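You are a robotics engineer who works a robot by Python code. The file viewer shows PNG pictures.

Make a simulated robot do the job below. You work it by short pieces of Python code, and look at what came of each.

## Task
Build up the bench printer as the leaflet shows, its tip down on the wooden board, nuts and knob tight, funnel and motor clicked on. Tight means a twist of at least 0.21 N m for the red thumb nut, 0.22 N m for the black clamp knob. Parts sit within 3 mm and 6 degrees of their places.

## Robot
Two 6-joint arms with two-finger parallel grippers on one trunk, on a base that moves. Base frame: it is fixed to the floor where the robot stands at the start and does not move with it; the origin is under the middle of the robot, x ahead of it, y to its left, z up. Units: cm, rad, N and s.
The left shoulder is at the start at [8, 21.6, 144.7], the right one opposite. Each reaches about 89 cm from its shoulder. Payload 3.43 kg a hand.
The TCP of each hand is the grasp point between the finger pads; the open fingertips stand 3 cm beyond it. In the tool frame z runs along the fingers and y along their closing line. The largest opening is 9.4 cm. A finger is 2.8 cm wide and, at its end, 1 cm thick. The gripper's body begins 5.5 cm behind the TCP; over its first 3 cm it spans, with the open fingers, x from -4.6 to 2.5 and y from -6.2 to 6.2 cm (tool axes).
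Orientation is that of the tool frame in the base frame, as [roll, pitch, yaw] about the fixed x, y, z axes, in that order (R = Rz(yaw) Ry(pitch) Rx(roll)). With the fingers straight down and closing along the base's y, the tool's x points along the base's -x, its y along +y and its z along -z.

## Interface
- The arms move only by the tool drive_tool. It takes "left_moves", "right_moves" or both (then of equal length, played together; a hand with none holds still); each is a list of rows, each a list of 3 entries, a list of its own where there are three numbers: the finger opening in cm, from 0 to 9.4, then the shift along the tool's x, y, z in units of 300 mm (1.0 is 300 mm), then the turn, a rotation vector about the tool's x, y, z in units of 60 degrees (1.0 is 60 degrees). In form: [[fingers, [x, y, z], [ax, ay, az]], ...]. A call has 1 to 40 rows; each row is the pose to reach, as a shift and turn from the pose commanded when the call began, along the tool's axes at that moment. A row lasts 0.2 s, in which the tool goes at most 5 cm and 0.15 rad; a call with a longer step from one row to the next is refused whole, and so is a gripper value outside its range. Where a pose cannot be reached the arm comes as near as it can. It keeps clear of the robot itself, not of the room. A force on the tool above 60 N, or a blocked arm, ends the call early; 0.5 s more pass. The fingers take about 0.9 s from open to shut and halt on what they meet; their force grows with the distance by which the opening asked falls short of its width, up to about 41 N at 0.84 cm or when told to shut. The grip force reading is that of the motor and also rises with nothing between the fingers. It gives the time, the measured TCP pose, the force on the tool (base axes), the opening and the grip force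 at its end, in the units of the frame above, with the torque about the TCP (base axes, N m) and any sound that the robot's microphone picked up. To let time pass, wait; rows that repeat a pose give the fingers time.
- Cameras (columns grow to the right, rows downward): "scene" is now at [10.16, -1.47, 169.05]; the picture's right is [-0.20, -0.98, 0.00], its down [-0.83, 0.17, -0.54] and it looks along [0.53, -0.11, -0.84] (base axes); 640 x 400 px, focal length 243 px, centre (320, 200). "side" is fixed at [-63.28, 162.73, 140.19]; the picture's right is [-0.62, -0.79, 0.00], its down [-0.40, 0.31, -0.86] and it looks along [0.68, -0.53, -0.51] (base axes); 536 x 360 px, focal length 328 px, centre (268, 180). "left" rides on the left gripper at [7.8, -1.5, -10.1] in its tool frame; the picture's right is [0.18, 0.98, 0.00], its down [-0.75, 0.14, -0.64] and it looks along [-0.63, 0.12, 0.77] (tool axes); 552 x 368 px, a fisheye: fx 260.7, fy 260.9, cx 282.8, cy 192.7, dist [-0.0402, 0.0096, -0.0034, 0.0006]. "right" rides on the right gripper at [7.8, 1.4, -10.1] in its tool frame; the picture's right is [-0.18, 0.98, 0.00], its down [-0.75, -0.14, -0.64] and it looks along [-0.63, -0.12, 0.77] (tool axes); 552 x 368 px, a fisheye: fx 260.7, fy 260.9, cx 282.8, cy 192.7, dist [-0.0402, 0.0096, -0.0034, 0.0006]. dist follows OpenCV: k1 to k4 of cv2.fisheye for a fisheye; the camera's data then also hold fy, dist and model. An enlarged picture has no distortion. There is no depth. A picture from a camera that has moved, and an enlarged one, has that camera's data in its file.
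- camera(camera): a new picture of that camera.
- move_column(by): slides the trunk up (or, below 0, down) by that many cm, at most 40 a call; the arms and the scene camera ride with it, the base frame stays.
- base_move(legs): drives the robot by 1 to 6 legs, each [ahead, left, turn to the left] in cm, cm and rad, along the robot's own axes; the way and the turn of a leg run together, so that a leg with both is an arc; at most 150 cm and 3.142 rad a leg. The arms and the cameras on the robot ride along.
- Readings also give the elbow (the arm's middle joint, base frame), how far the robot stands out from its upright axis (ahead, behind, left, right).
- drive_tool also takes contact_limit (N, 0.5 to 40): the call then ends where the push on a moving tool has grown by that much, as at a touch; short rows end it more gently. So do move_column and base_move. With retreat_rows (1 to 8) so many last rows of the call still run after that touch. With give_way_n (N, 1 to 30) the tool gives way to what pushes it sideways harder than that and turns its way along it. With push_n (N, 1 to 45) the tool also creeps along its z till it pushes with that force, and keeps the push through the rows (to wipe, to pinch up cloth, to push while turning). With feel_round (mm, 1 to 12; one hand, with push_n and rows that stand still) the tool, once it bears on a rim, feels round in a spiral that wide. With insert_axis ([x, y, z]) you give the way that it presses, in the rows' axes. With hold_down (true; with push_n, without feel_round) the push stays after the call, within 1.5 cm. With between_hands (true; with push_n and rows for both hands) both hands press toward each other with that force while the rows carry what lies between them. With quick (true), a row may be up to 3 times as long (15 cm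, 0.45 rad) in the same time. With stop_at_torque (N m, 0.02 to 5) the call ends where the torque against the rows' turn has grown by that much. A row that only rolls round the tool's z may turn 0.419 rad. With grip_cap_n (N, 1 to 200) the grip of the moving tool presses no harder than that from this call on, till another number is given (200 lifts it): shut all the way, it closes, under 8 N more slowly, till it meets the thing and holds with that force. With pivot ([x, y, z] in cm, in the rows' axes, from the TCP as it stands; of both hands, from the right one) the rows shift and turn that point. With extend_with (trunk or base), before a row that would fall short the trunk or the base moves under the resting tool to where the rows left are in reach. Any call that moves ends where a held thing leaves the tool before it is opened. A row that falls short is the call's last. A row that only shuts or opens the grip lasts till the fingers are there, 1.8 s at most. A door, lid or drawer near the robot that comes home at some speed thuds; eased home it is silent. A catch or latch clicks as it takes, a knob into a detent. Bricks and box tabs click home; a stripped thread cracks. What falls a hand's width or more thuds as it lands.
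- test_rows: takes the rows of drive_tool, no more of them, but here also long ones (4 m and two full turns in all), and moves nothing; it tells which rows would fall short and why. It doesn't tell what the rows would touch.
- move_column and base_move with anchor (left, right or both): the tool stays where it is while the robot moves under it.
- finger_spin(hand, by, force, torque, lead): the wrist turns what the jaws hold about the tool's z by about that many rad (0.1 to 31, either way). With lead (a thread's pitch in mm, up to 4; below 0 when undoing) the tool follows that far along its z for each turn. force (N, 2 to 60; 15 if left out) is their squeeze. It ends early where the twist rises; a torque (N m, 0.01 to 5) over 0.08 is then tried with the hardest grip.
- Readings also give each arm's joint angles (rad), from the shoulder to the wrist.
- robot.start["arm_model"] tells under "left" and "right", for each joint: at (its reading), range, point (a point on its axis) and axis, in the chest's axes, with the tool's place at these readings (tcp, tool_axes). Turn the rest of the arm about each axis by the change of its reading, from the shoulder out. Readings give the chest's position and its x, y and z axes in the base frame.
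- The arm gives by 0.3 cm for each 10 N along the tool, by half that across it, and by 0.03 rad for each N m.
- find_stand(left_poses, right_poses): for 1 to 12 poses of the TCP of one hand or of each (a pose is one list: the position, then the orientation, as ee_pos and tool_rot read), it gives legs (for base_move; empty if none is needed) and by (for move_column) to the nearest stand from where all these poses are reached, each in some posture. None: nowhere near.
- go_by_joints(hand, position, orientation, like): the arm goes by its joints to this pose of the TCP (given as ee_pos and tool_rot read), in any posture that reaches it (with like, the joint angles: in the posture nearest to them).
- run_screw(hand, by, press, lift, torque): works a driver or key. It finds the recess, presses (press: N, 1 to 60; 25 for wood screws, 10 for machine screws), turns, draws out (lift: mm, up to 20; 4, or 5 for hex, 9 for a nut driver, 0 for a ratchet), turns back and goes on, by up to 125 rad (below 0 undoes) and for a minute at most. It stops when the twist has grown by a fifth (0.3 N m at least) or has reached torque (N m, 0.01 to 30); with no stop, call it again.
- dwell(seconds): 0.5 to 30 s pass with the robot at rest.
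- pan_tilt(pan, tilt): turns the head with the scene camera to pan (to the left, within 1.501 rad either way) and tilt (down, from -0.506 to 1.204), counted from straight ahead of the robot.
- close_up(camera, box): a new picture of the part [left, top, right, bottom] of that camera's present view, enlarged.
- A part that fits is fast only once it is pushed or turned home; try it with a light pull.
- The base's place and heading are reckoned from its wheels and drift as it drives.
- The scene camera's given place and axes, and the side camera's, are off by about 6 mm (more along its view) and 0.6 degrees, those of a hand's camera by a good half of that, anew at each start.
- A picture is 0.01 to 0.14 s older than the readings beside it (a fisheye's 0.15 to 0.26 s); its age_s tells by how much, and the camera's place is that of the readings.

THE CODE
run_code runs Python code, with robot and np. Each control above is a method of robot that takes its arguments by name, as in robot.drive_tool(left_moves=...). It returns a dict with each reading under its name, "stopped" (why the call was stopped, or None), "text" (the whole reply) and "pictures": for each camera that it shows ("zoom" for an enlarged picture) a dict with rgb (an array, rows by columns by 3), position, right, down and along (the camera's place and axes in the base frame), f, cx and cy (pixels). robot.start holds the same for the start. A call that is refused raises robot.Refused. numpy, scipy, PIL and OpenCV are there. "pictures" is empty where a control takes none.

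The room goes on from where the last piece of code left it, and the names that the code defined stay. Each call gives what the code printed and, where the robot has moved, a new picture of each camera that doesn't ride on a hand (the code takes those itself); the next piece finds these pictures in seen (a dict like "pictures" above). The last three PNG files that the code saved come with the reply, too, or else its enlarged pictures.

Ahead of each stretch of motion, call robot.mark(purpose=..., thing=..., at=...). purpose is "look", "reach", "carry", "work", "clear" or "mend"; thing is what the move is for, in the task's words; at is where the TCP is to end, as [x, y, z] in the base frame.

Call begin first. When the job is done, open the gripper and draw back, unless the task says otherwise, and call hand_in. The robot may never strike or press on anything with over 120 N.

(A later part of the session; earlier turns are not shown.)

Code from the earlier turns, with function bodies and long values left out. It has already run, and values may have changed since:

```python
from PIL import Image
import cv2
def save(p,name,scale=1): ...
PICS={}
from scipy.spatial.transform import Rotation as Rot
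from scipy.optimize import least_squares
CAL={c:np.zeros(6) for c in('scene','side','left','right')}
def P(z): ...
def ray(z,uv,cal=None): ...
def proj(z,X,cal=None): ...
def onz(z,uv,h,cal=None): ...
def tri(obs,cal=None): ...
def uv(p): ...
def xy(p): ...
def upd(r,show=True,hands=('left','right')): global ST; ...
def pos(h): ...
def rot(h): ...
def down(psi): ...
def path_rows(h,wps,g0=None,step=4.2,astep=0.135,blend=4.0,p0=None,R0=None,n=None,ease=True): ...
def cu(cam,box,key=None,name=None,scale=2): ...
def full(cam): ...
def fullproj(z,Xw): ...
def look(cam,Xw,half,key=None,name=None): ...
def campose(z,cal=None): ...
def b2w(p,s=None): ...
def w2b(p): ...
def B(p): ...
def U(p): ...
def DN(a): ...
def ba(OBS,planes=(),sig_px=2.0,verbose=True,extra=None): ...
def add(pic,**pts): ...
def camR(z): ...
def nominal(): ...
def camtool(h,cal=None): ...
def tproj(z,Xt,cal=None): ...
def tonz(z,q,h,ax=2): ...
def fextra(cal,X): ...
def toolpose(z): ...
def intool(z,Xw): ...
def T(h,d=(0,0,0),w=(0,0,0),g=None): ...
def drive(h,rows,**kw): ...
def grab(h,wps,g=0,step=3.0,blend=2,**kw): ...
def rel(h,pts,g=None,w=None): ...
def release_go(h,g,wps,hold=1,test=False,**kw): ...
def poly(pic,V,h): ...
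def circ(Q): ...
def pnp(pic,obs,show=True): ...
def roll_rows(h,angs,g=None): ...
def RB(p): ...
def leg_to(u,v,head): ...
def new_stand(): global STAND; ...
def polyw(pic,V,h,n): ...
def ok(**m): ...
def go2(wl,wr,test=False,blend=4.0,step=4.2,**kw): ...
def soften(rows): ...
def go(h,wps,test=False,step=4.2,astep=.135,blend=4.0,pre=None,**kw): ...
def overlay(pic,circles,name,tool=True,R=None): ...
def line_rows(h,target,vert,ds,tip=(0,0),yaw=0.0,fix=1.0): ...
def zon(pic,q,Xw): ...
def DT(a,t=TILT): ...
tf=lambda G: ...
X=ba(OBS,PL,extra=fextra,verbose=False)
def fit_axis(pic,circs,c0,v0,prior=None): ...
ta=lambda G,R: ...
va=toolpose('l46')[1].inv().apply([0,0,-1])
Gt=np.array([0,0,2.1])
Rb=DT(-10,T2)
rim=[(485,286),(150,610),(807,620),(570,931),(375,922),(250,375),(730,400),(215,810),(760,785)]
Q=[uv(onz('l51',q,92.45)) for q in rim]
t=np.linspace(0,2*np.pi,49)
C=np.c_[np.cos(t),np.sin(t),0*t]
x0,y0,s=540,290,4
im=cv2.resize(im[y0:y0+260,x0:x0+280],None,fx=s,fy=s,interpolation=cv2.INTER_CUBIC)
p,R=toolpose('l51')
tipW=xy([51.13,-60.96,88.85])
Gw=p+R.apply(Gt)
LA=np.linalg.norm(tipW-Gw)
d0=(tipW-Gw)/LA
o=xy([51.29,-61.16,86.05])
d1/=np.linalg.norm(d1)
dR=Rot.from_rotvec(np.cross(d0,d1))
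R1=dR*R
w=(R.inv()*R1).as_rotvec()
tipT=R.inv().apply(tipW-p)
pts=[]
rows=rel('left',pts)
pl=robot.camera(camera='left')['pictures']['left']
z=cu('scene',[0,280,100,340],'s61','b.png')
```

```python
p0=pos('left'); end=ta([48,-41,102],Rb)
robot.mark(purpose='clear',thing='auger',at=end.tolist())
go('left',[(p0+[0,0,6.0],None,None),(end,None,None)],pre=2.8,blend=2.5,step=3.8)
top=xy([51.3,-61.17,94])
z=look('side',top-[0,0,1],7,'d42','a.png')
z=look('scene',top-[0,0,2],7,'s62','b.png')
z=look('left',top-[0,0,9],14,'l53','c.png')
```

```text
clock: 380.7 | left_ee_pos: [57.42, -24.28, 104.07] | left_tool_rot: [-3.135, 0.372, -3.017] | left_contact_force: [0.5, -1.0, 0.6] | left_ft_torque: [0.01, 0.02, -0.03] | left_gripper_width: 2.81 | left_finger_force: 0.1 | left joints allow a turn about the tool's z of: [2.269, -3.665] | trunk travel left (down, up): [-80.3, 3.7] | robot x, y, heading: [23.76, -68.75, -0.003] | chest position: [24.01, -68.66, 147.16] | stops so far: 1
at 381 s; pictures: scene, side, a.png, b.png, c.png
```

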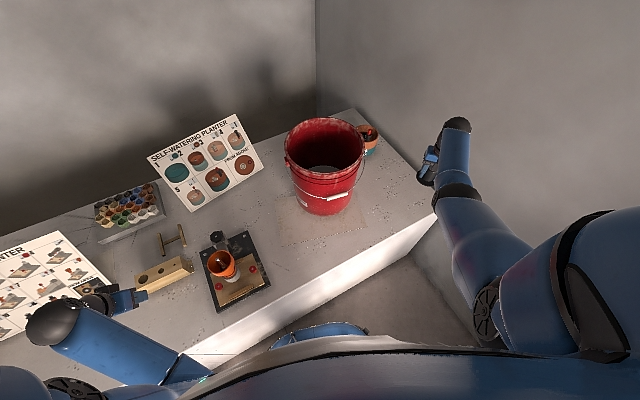

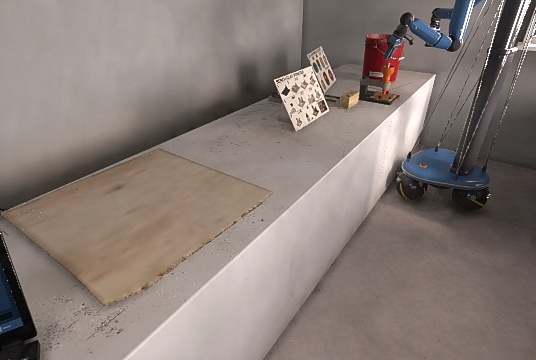

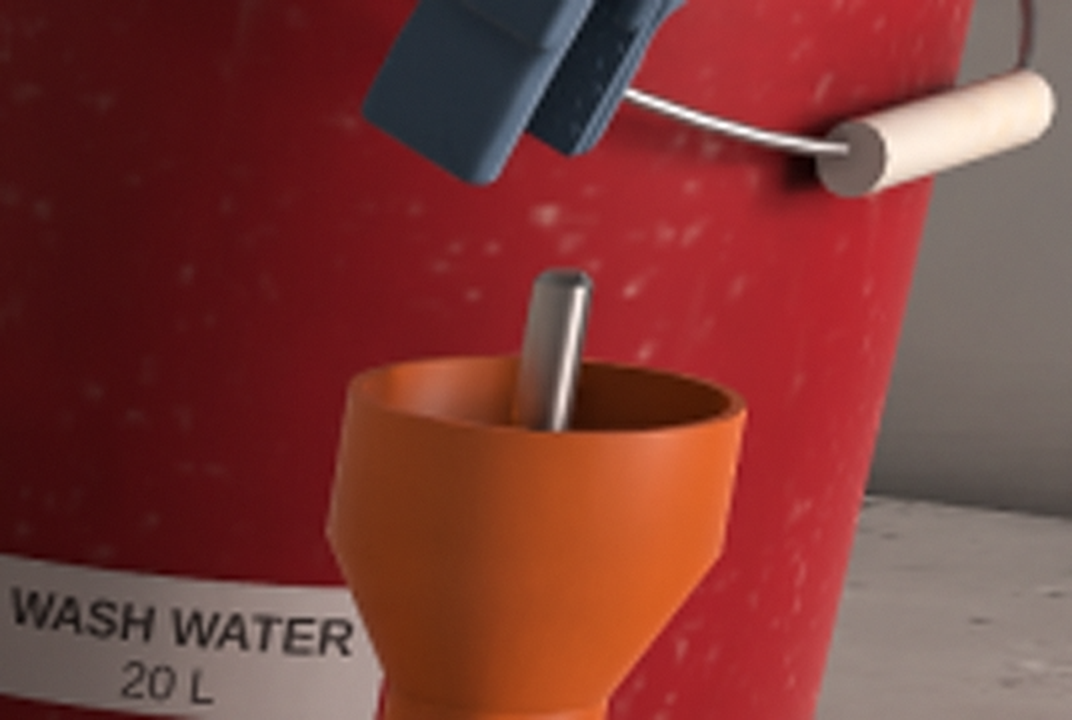

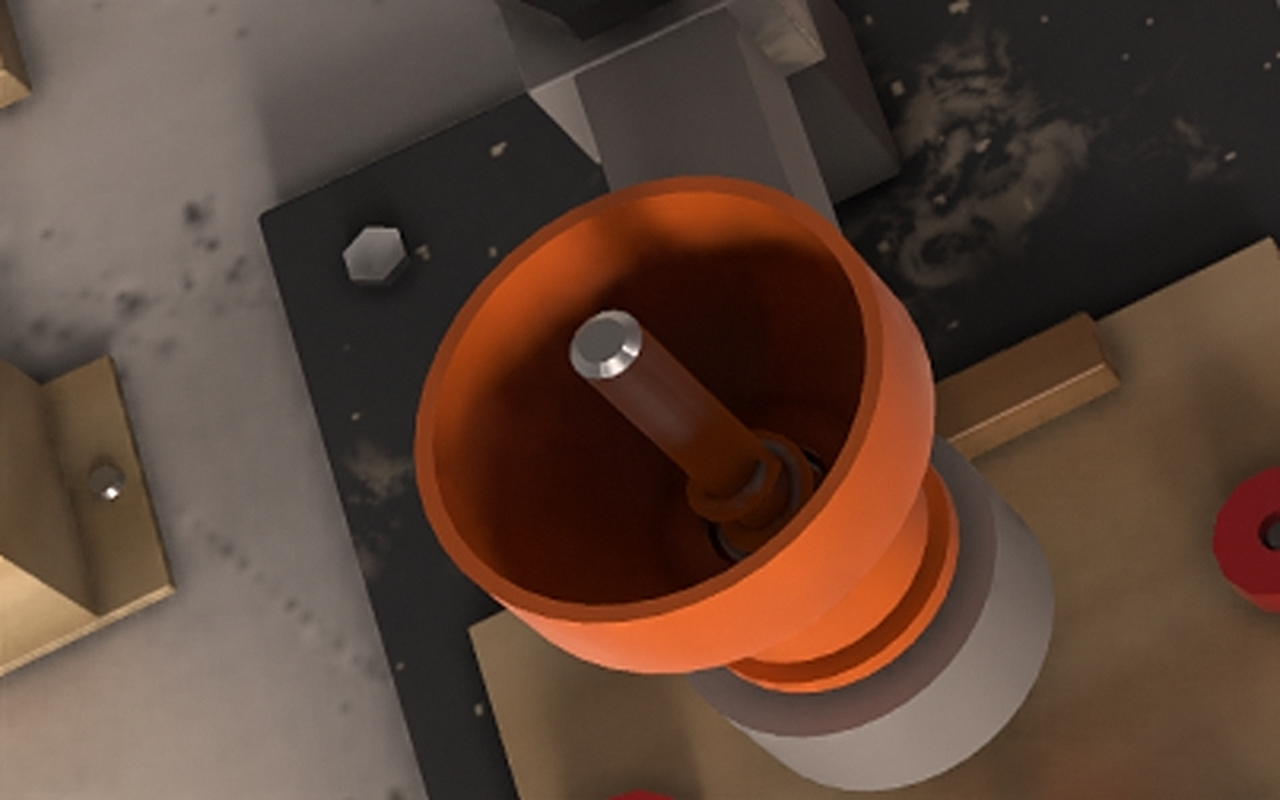

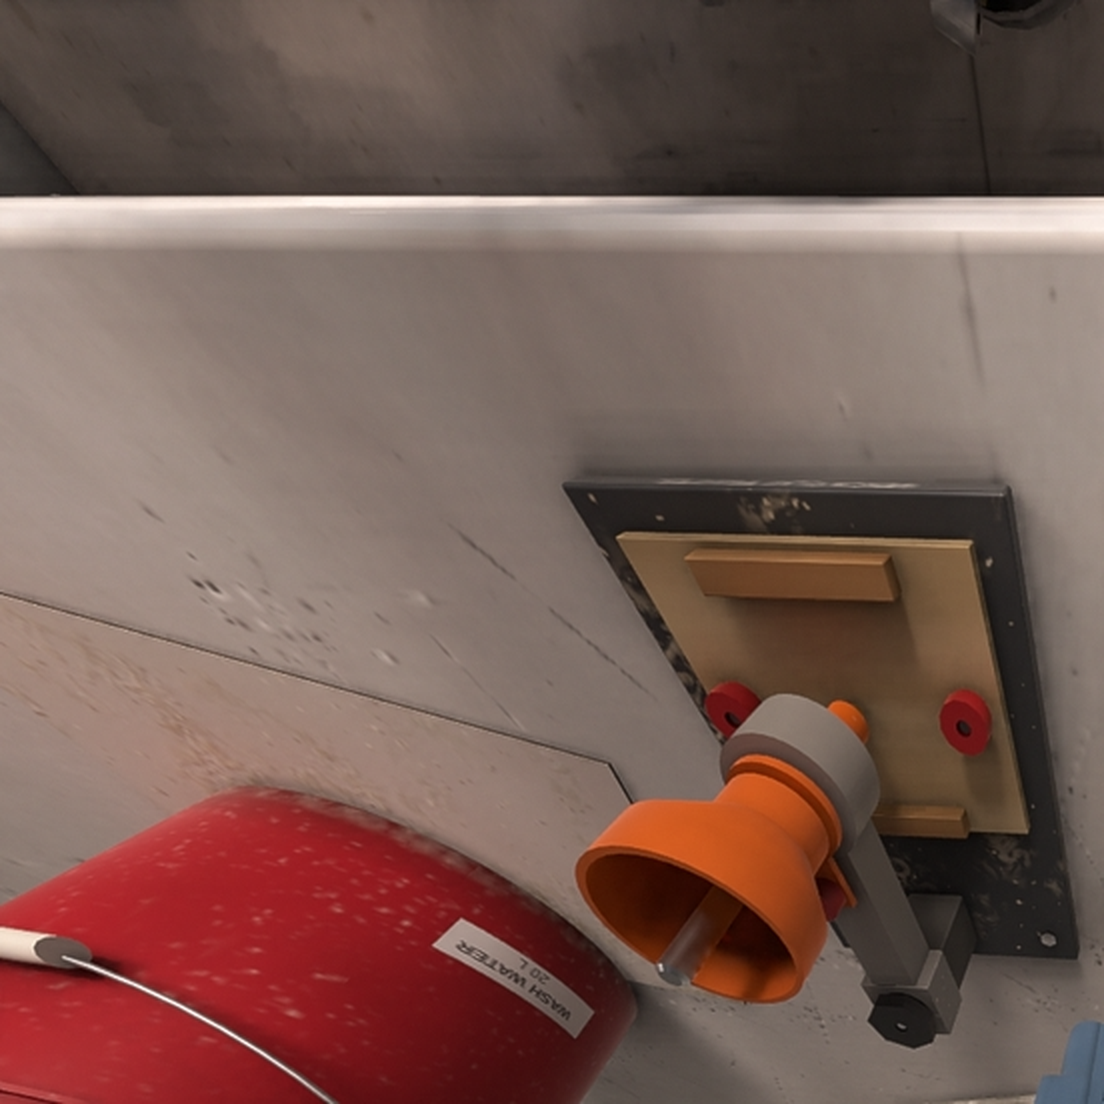

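```python
rim=[(700,175),(415,455),(883,345),(600,620),(500,264),(820,212),(815,507),(470,580)]
cR=circ([uv(onz('s62',q,92.45)) for q in rim]); print('rim',cR,'top',uv(onz('s62',(605,341),94.95)))
print('side',uv(zon('d42',(549,395),xy([51.4,-61.17,92.45]))),uv(zon('d42',(565,275),xy([51.4,-61.17,92.45]))))
pnp('l53',{'boltL':(1048,939),'bBL':(1078,958),'bFL':(1007,489),'bFR':(562,484),'k3':(659,518),'k9':(989,562),'k10':(1011,623),'mat':(611,764)})
z=cu('left',[95,85,195,170],'l54','a.png')
z=cu('right',[170,0,400,260],'r11','b.png')
print(U(pos('right')))
wp=[(B([42.5,-112,103]),DN(-22),None),(B([44,-84,103]),DN(8),None),(B([51.35,-61.17,103]),DN(22),None),(B([51.35,-61.17,101.2]),DN(22),None)]
go('right',wp,test=True,blend=12)
```

```text
rim (array([ 51.52 , -61.269,  92.45 ]), np.float64(7.944)) top [ 51.507 -61.394  94.95 ]
side [ 51.341 -61.186  92.524] [ 51.437 -61.16   94.951]
view [-0.055  0.082  0.007] [ 0.021  0.001 -0.122] res [ 1.   0.4 -0.6  0.7 -1.7  4.5 -0.1  0.2  0.9 -2.6  1.2 -1.7  1.5 -1.  -2.  -0.5]
[  42.778 -142.502   99.905]
Traceback (most recent call last):
  File "code95", line 9, in <module>
    go('right',wp,test=True,blend=12)
    ~~^^^^^^^^^^^^^^^^^^^^^^^^^^^^^^^
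  File "code47", line 10, in go
    if 'extend_with' not in kw: ok(**{h+'_moves':rows})
                                ~~^^^^^^^^^^^^^^^^^^^^^
  File "code36", line 4, in ok
    if 'every row is in reach' not in t: raise RuntimeError(t)
                                         ^^^^^^^^^^^^^^^^^^^^^
RuntimeError: right hand would fall short: row 8, 9, 10, 11, 12, 13, 14 (row 8: joint 5 at its end (1 is at the shoulder); short by 1.1 cm and 0.017 rad; another posture of the arm reaches the last pose; with extend_with the robot looks for a place from which the rows are in reach)
at 381 s; pictures: scene, side, a.png, b.png
```

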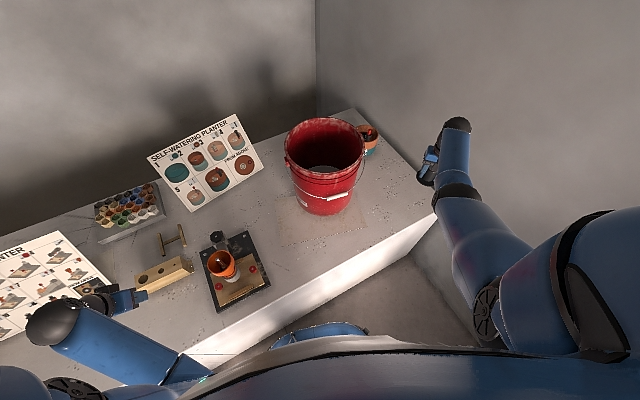

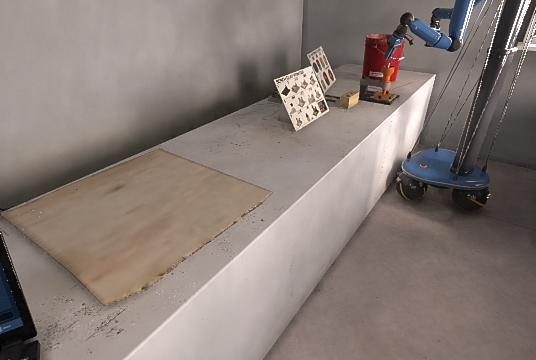

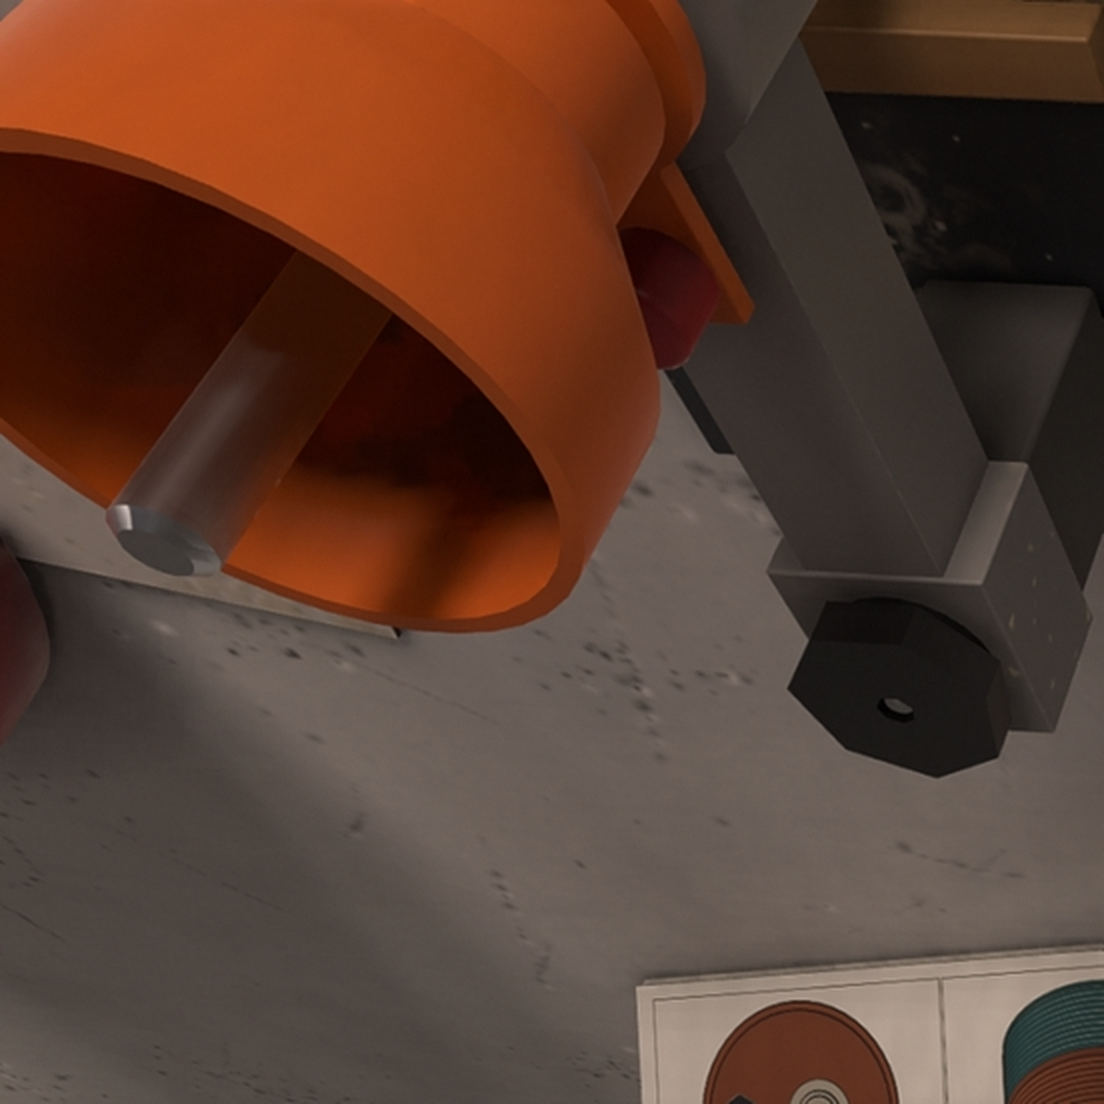

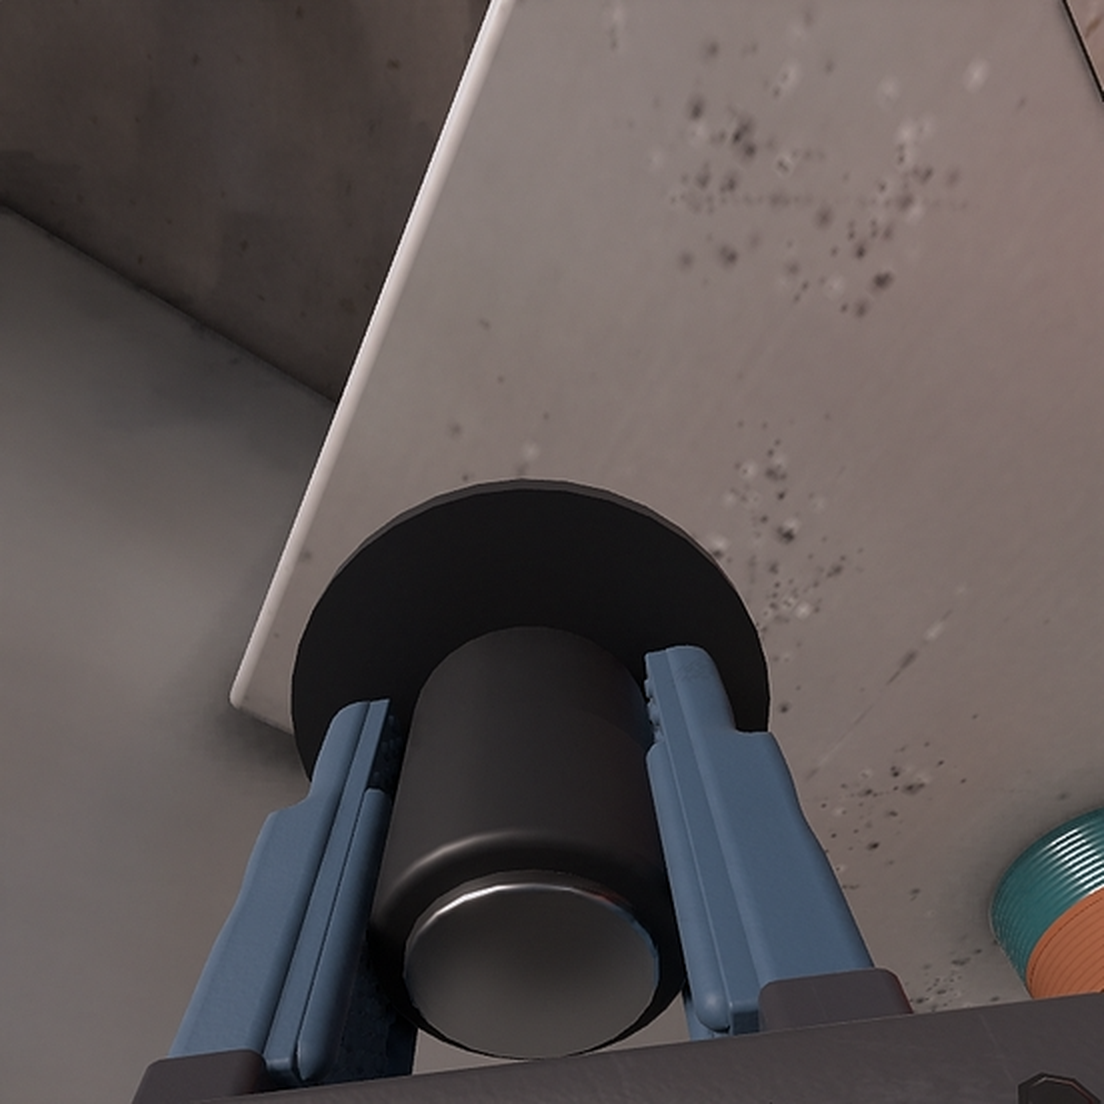

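```python
print('top',[ (uv(a),b) for a,b in [tri({'l54':(157,551),'s62':(605,341)})]], uv(onz('l54',(157,551),94.95)))
rim=[(0,128),(200,185),(400,300),(530,430),(583,560),(450,632),(300,603),(0,435)]
print('rim',circ([uv(onz('l54',q,92.45)) for q in rim]))
lid=[(523,489),(400,521),(322,598),(291,705),(303,772),(650,517),(735,590),(770,705)]
for h in (3.3,3.5): print(circ([tonz('r11',q,h) for q in lid]))
wp=[(B([42.5,-112,99.8]),DN(-22),None),(B([44,-84,99.8]),DN(8),None),(B([49.9,-65.7,101.0]),DN(19),None),(B([51.42,-61.25,100.3]),DN(22),None)]
go('right',wp,test=True,blend=12)
robot.mark(purpose='carry',thing='motor',at=wp[-1][0].tolist())
go('right',wp,blend=12)
print(U(pos('right')))
z=look('side',xy([51.3,-61.2,94]),8,'d43','a.png')
z=cu('right',[170,0,400,260],'r12','b.png')
z=cu('left',[60,85,180,190],'l55','c.png')
```

```text
top [(array([ 51.525, -61.387,  94.933]), [0.01, 0.01])] [ 51.519 -61.368  94.95 ]
rim (array([ 51.503, -61.397,  92.45 ]), np.float64(7.888))
(array([-0.035, -0.01 ,  3.3  ]), np.float64(8.52))
(array([-0.154, -0.033,  3.5  ]), np.float64(8.653))
22 rows ok
clock: 385.7 | right_ee_pos: [67.32, -42.74, 100.47] | right_tool_rot: [3.14, -0.002, -2.462] | right_contact_force: [0.6, 0.3, -2.0] | right_ft_torque: [0.02, -0.02, 0.03] | right_gripper_width: 4.14 | right_finger_force: 40.7 | right joints allow a turn about the tool's z of: [2.618, -3.142] | trunk travel left (down, up): [-80.3, 3.7] | robot x, y, heading: [23.76, -68.75, -0.003] | chest position: [24.05, -68.63, 147.13] | stops so far: 1
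[ 51.324 -61.186 100.466]
at 386 s; pictures: scene, side, a.png, b.png, c.png
```

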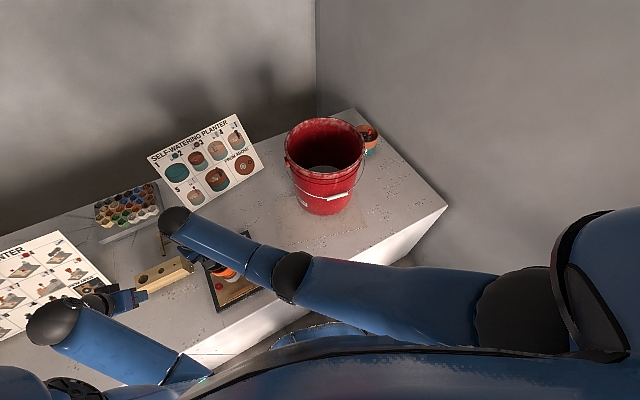

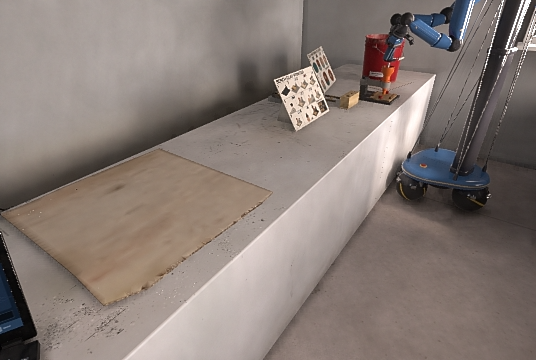

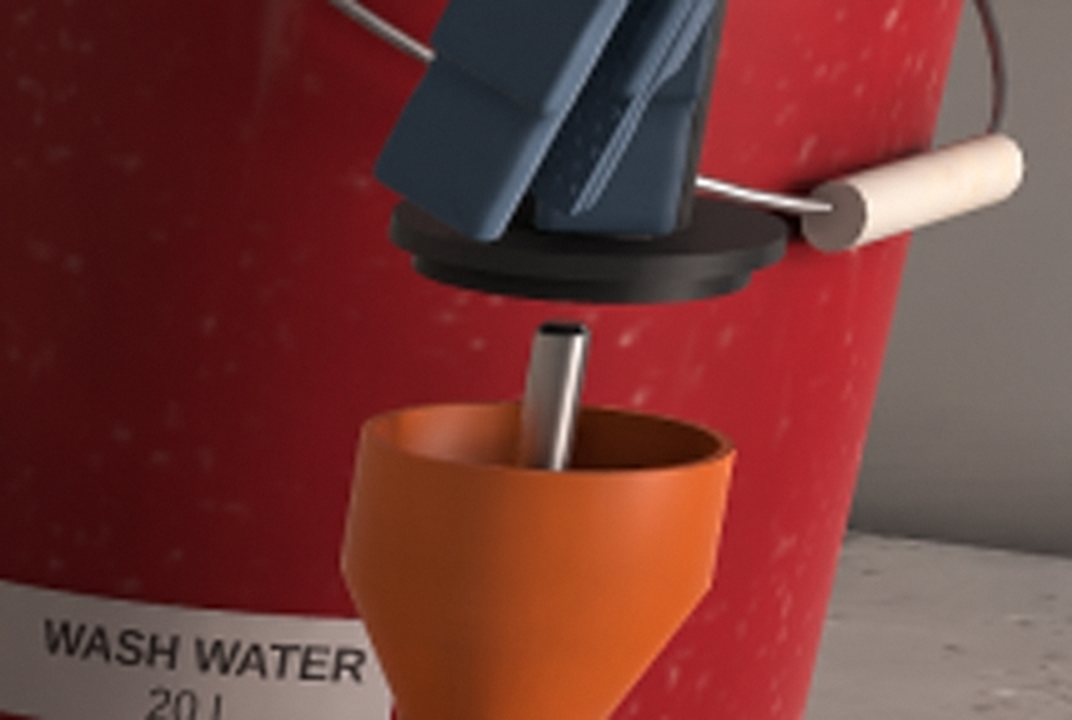

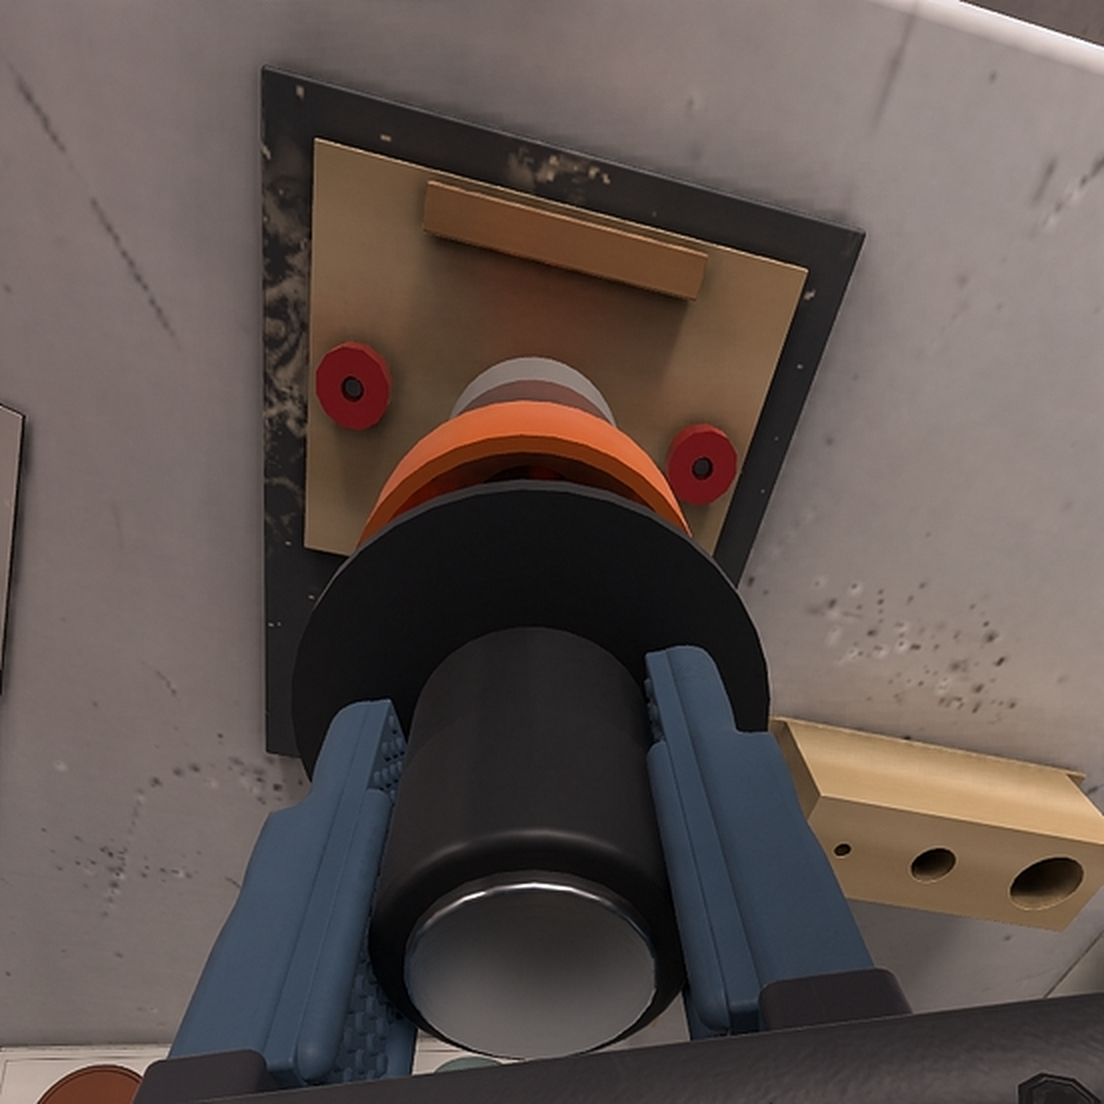

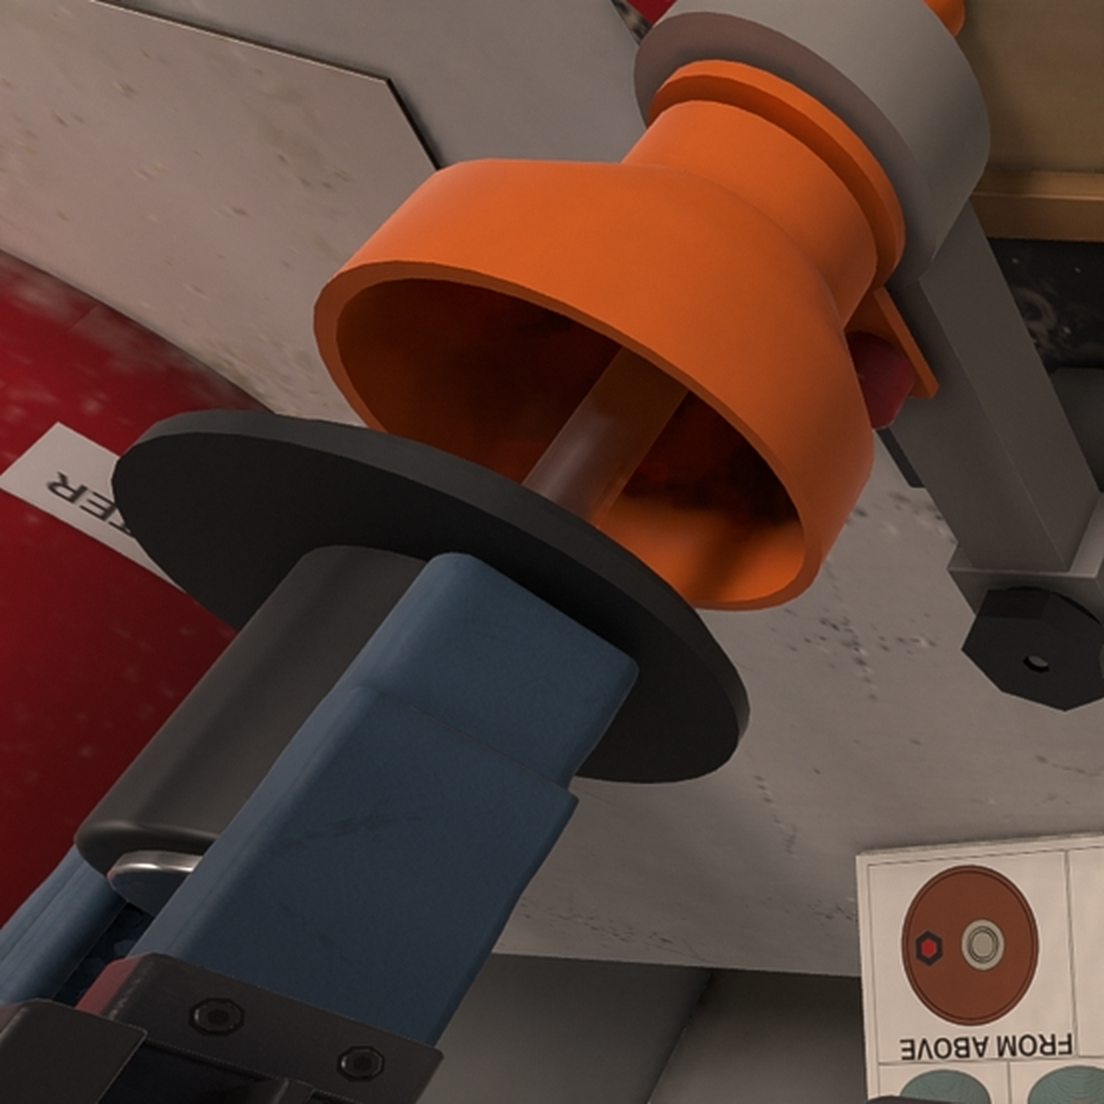

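```python
pnp('r12',{'studL':(702,466),'studR':(352,387),'bFL':(865,234),'bFR':(262,66),'k3':(385,137),'k9':(810,296),'k10':(800,366),'bBR':(267,751),'mat':(23,415)})
CAL[('v','left',PICS['l55']['t'])]=CAL[('v','left',PICS['l53']['t'])].copy()
p,R=toolpose('r12'); print('tcp',uv(p),'z axis',uv(p+R.apply([0,0,1]))-uv(p))
def fitc(obs,c0,r0,tilt=False):
    def res(x):
        n=np.array([x[4],x[5],1.]) if tilt else np.array([0,0,1.]); n/=np.linalg.norm(n); r=[]
        for k,Q in obs.items():
            for q in Q:
                o,d=ray(k,q); w=o+d*((x[:3]-o)@n)/(d@n); r.append(np.linalg.norm(w-x[:3])-x[3])
        return r+list(x[4:]*.5)
    s=least_squares(res,np.r_[c0,r0,0,0]); print(np.round(s.fun,2)); return s.x
lidL=[(113,480),(135,444),(185,431),(300,443),(400,473),(500,514),(600,570),(690,650),(738,735),(710,775),(650,783),(580,776),(150,557),(232,626)]
lidR=[(523,490),(400,522),(322,599),(291,705),(303,772),(650,518),(735,591),(770,705)]
L=fitc({'l55':lidL,'r12':lidR},p-[0,0,3.3],4.2); print('lid',uv(L[:3]),L[3],'in tool',intool('r12',L[:3]))
rimL=[(314,320),(340,274),(400,260),(500,279),(600,320),(700,382),(780,460),(820,550),(795,597),(740,611),(365,420)]
rimR=[(525,435),(450,451),(395,493),(600,448),(660,490)]
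Rm_=fitc({'l55':rimL,'r12':rimR,'s62':[(700,175),(415,455),(883,345),(600,620),(500,264),(820,212),(815,507),(470,580)]},xy([51.5,-61.3,92.45]),4.0); print('rim',uv(Rm_[:3]),Rm_[3],'in tool',intool('r12',Rm_[:3]))
topW=xy([51.52,-61.38,94.94]); print('top in tool',intool('r12',topW))
print('side lid',proj('d43',L[:3]),'rim',proj('d43',Rm_[:3]),'top',proj('d43',topW))
overlay('r12',[(L[:3],L[3]),(Rm_[:3],Rm_[3]),(Rm_[:3],Rm_[3]-.3)],'a.png',tool=False)
overlay('l55',[(L[:3],L[3]),(Rm_[:3],Rm_[3])],'b.png',tool=False)
overlay('d43',[(L[:3],L[3]),(Rm_[:3],Rm_[3]),(topW,.4)],'c.png',tool=False)
```

```text
view [-0.025  0.035 -0.065] [ 0.004 -0.006  0.087] res [-1.1  0.1  0.7  0.2  1.2 -1.3  0.8  1.3  0.2  0.2 -0.8 -1.7  0.  -0.1 -1.4 -0.2 -0.2  1.3]
tcp [ 51.369 -61.111 100.425] z axis [-0.003  0.    -1.   ]
[-0.03 -0.04 -0.04 -0.04 -0.03  0.04  0.08 -0.07 -0.02  0.03 -0.02 -0.02  0.03  0.    0.02  0.04 -0.01  0.    0.03  0.02  0.02  0.    0.    0.  ]
lid [ 51.318 -61.118  97.287] 4.195521909911806 in tool [0.04  0.008 3.138]
[-0.01 -0.03 -0.03 -0.07 -0.05  0.02  0.01  0.01  0.01  0.01 -0.05  0.05  0.02 -0.06  0.11  0.11  0.01 -0.04  0.07 -0.03 -0.07  0.07 -0.08  0.01  0.    0.  ]
rim [ 51.444 -61.26   92.587] 3.971546707735903 in tool [-0.037 -0.177  7.838]
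top in tool [-0.056 -0.314  5.485]
side lid [587.06  217.015] rim [545.073 433.865] top [562.349 323.763]
at 386 s; pictures: a.png, b.png, c.png
```

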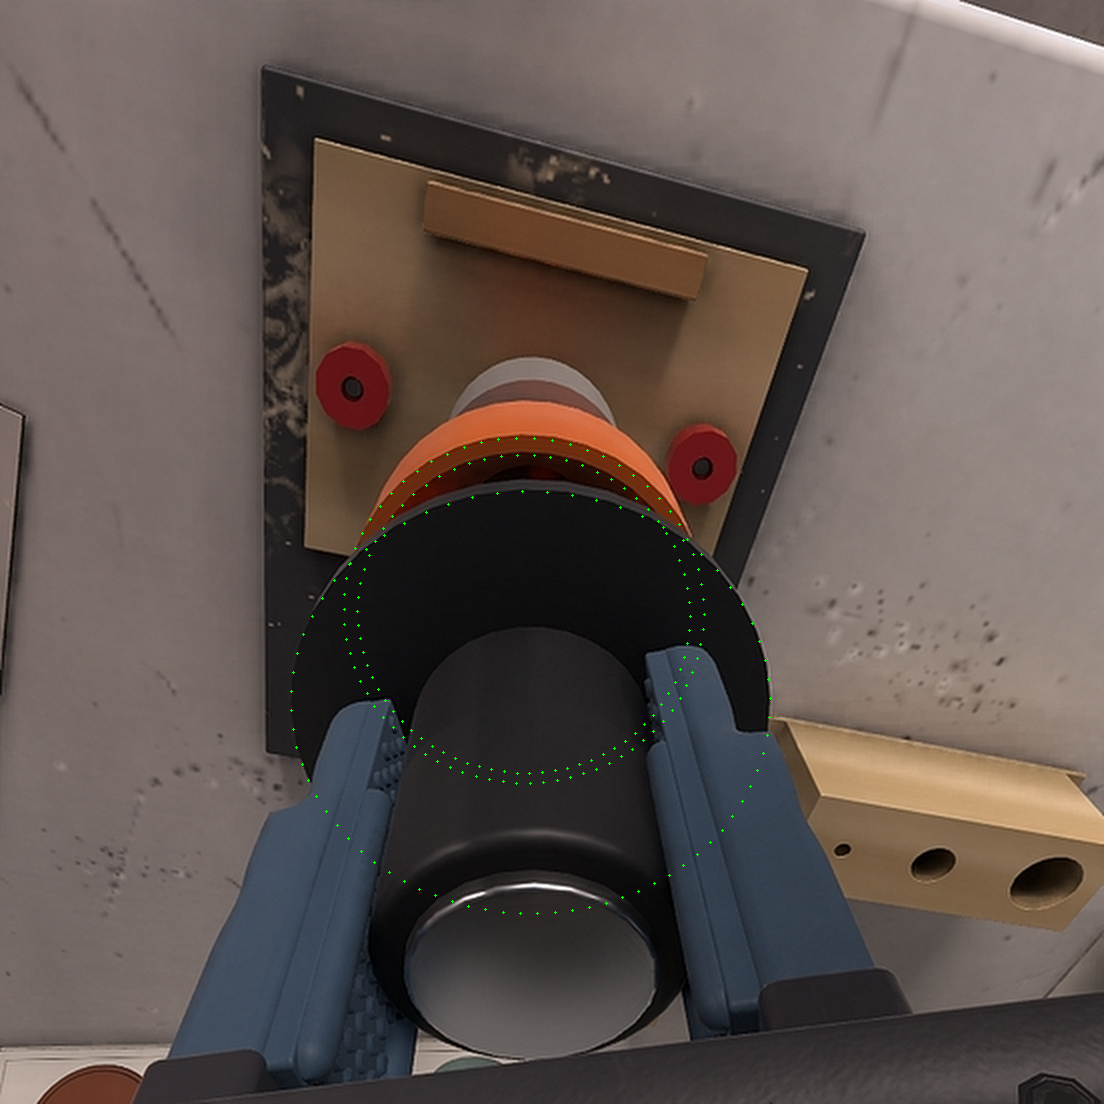

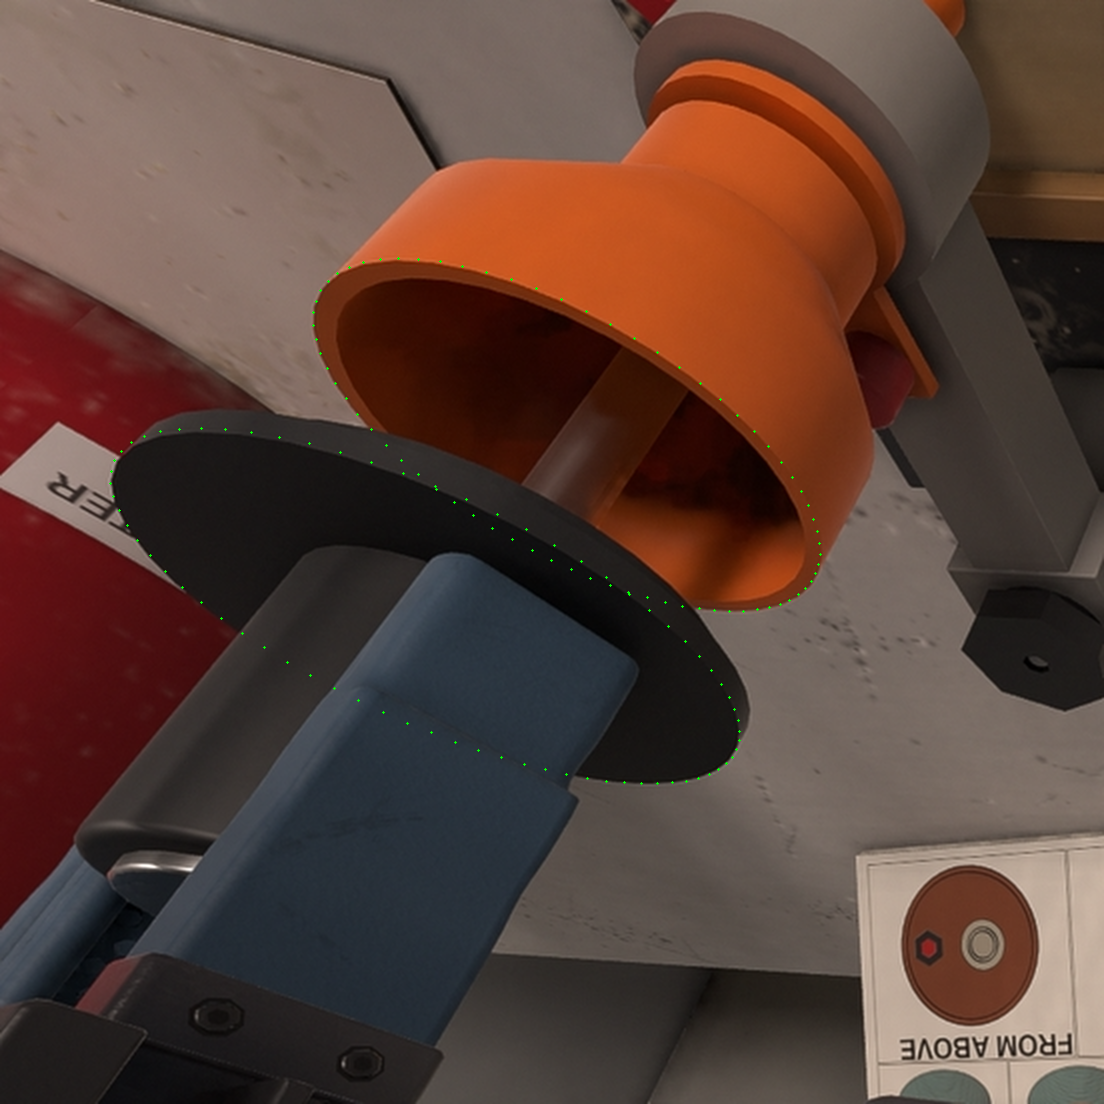

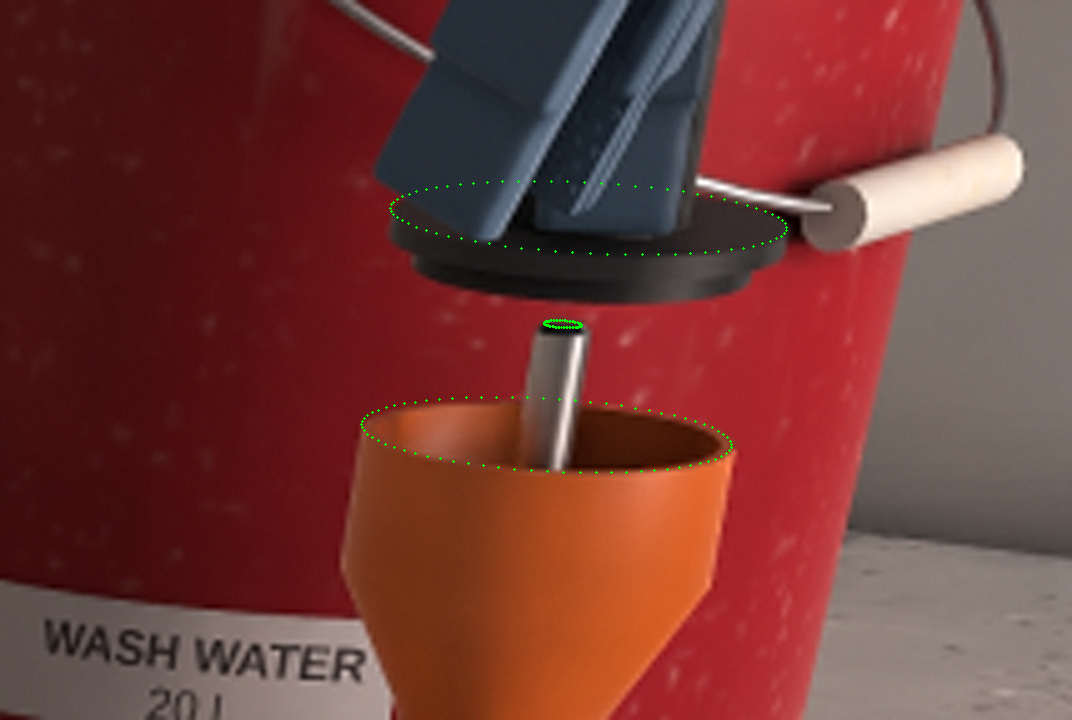

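```python
pM0=pos('right').copy(); RM0=rot('right')
ds=[.5,.9,1.15,1.4,1.7,2.2,2.8,3.2,3.5,3.75,4.0,4.2,4.4,4.6]
pts=[(np.interp(d,[1.7,3.2],[-.08,-.05]),np.interp(d,[1.7,3.2],[-.28,-.19]),d) for d in ds]
rows=rel('right',pts); ok(right_moves=rows)
robot.mark(purpose='carry',thing='motor',at=(pM0+RM0.apply([-.05,-.19,4.15])).tolist())
r=drive('right',rows,contact_limit=7)
print('went',RM0.inv().apply(pos('right')-pM0))
z=look('side',xy([51.3,-61.2,92]),8,'d44','a.png')
z=cu('right',[170,0,400,260],'r13','b.png')
z=cu('left',[60,85,180,190],'l56','c.png')
```

```text
clock: 389.3 | right_ee_pos: [67.43, -42.75, 96.26] | right_tool_rot: [3.138, -0.006, -2.461] | right_contact_force: [-0.6, 0.4, -0.8] | right_ft_torque: [0.01, 0.09, 0.03] | right_gripper_width: 4.14 | right_finger_force: 40.6 | right joints allow a turn about the tool's z of: [2.618, -3.142] | trunk travel left (down, up): [-80.3, 3.7] | robot x, y, heading: [23.77, -68.75, -0.003] | chest position: [24.07, -68.62, 147.13] | heard: snap | stops so far: 1 | stopped in row 14 (right hand): the force on the tool changed by as much as was asked; the commanded pose now lies on the row's line, as far along as the tool got
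went [-0.088 -0.084  4.21 ]
at 389 s; pictures: scene, side, a.png, b.png, c.png
```

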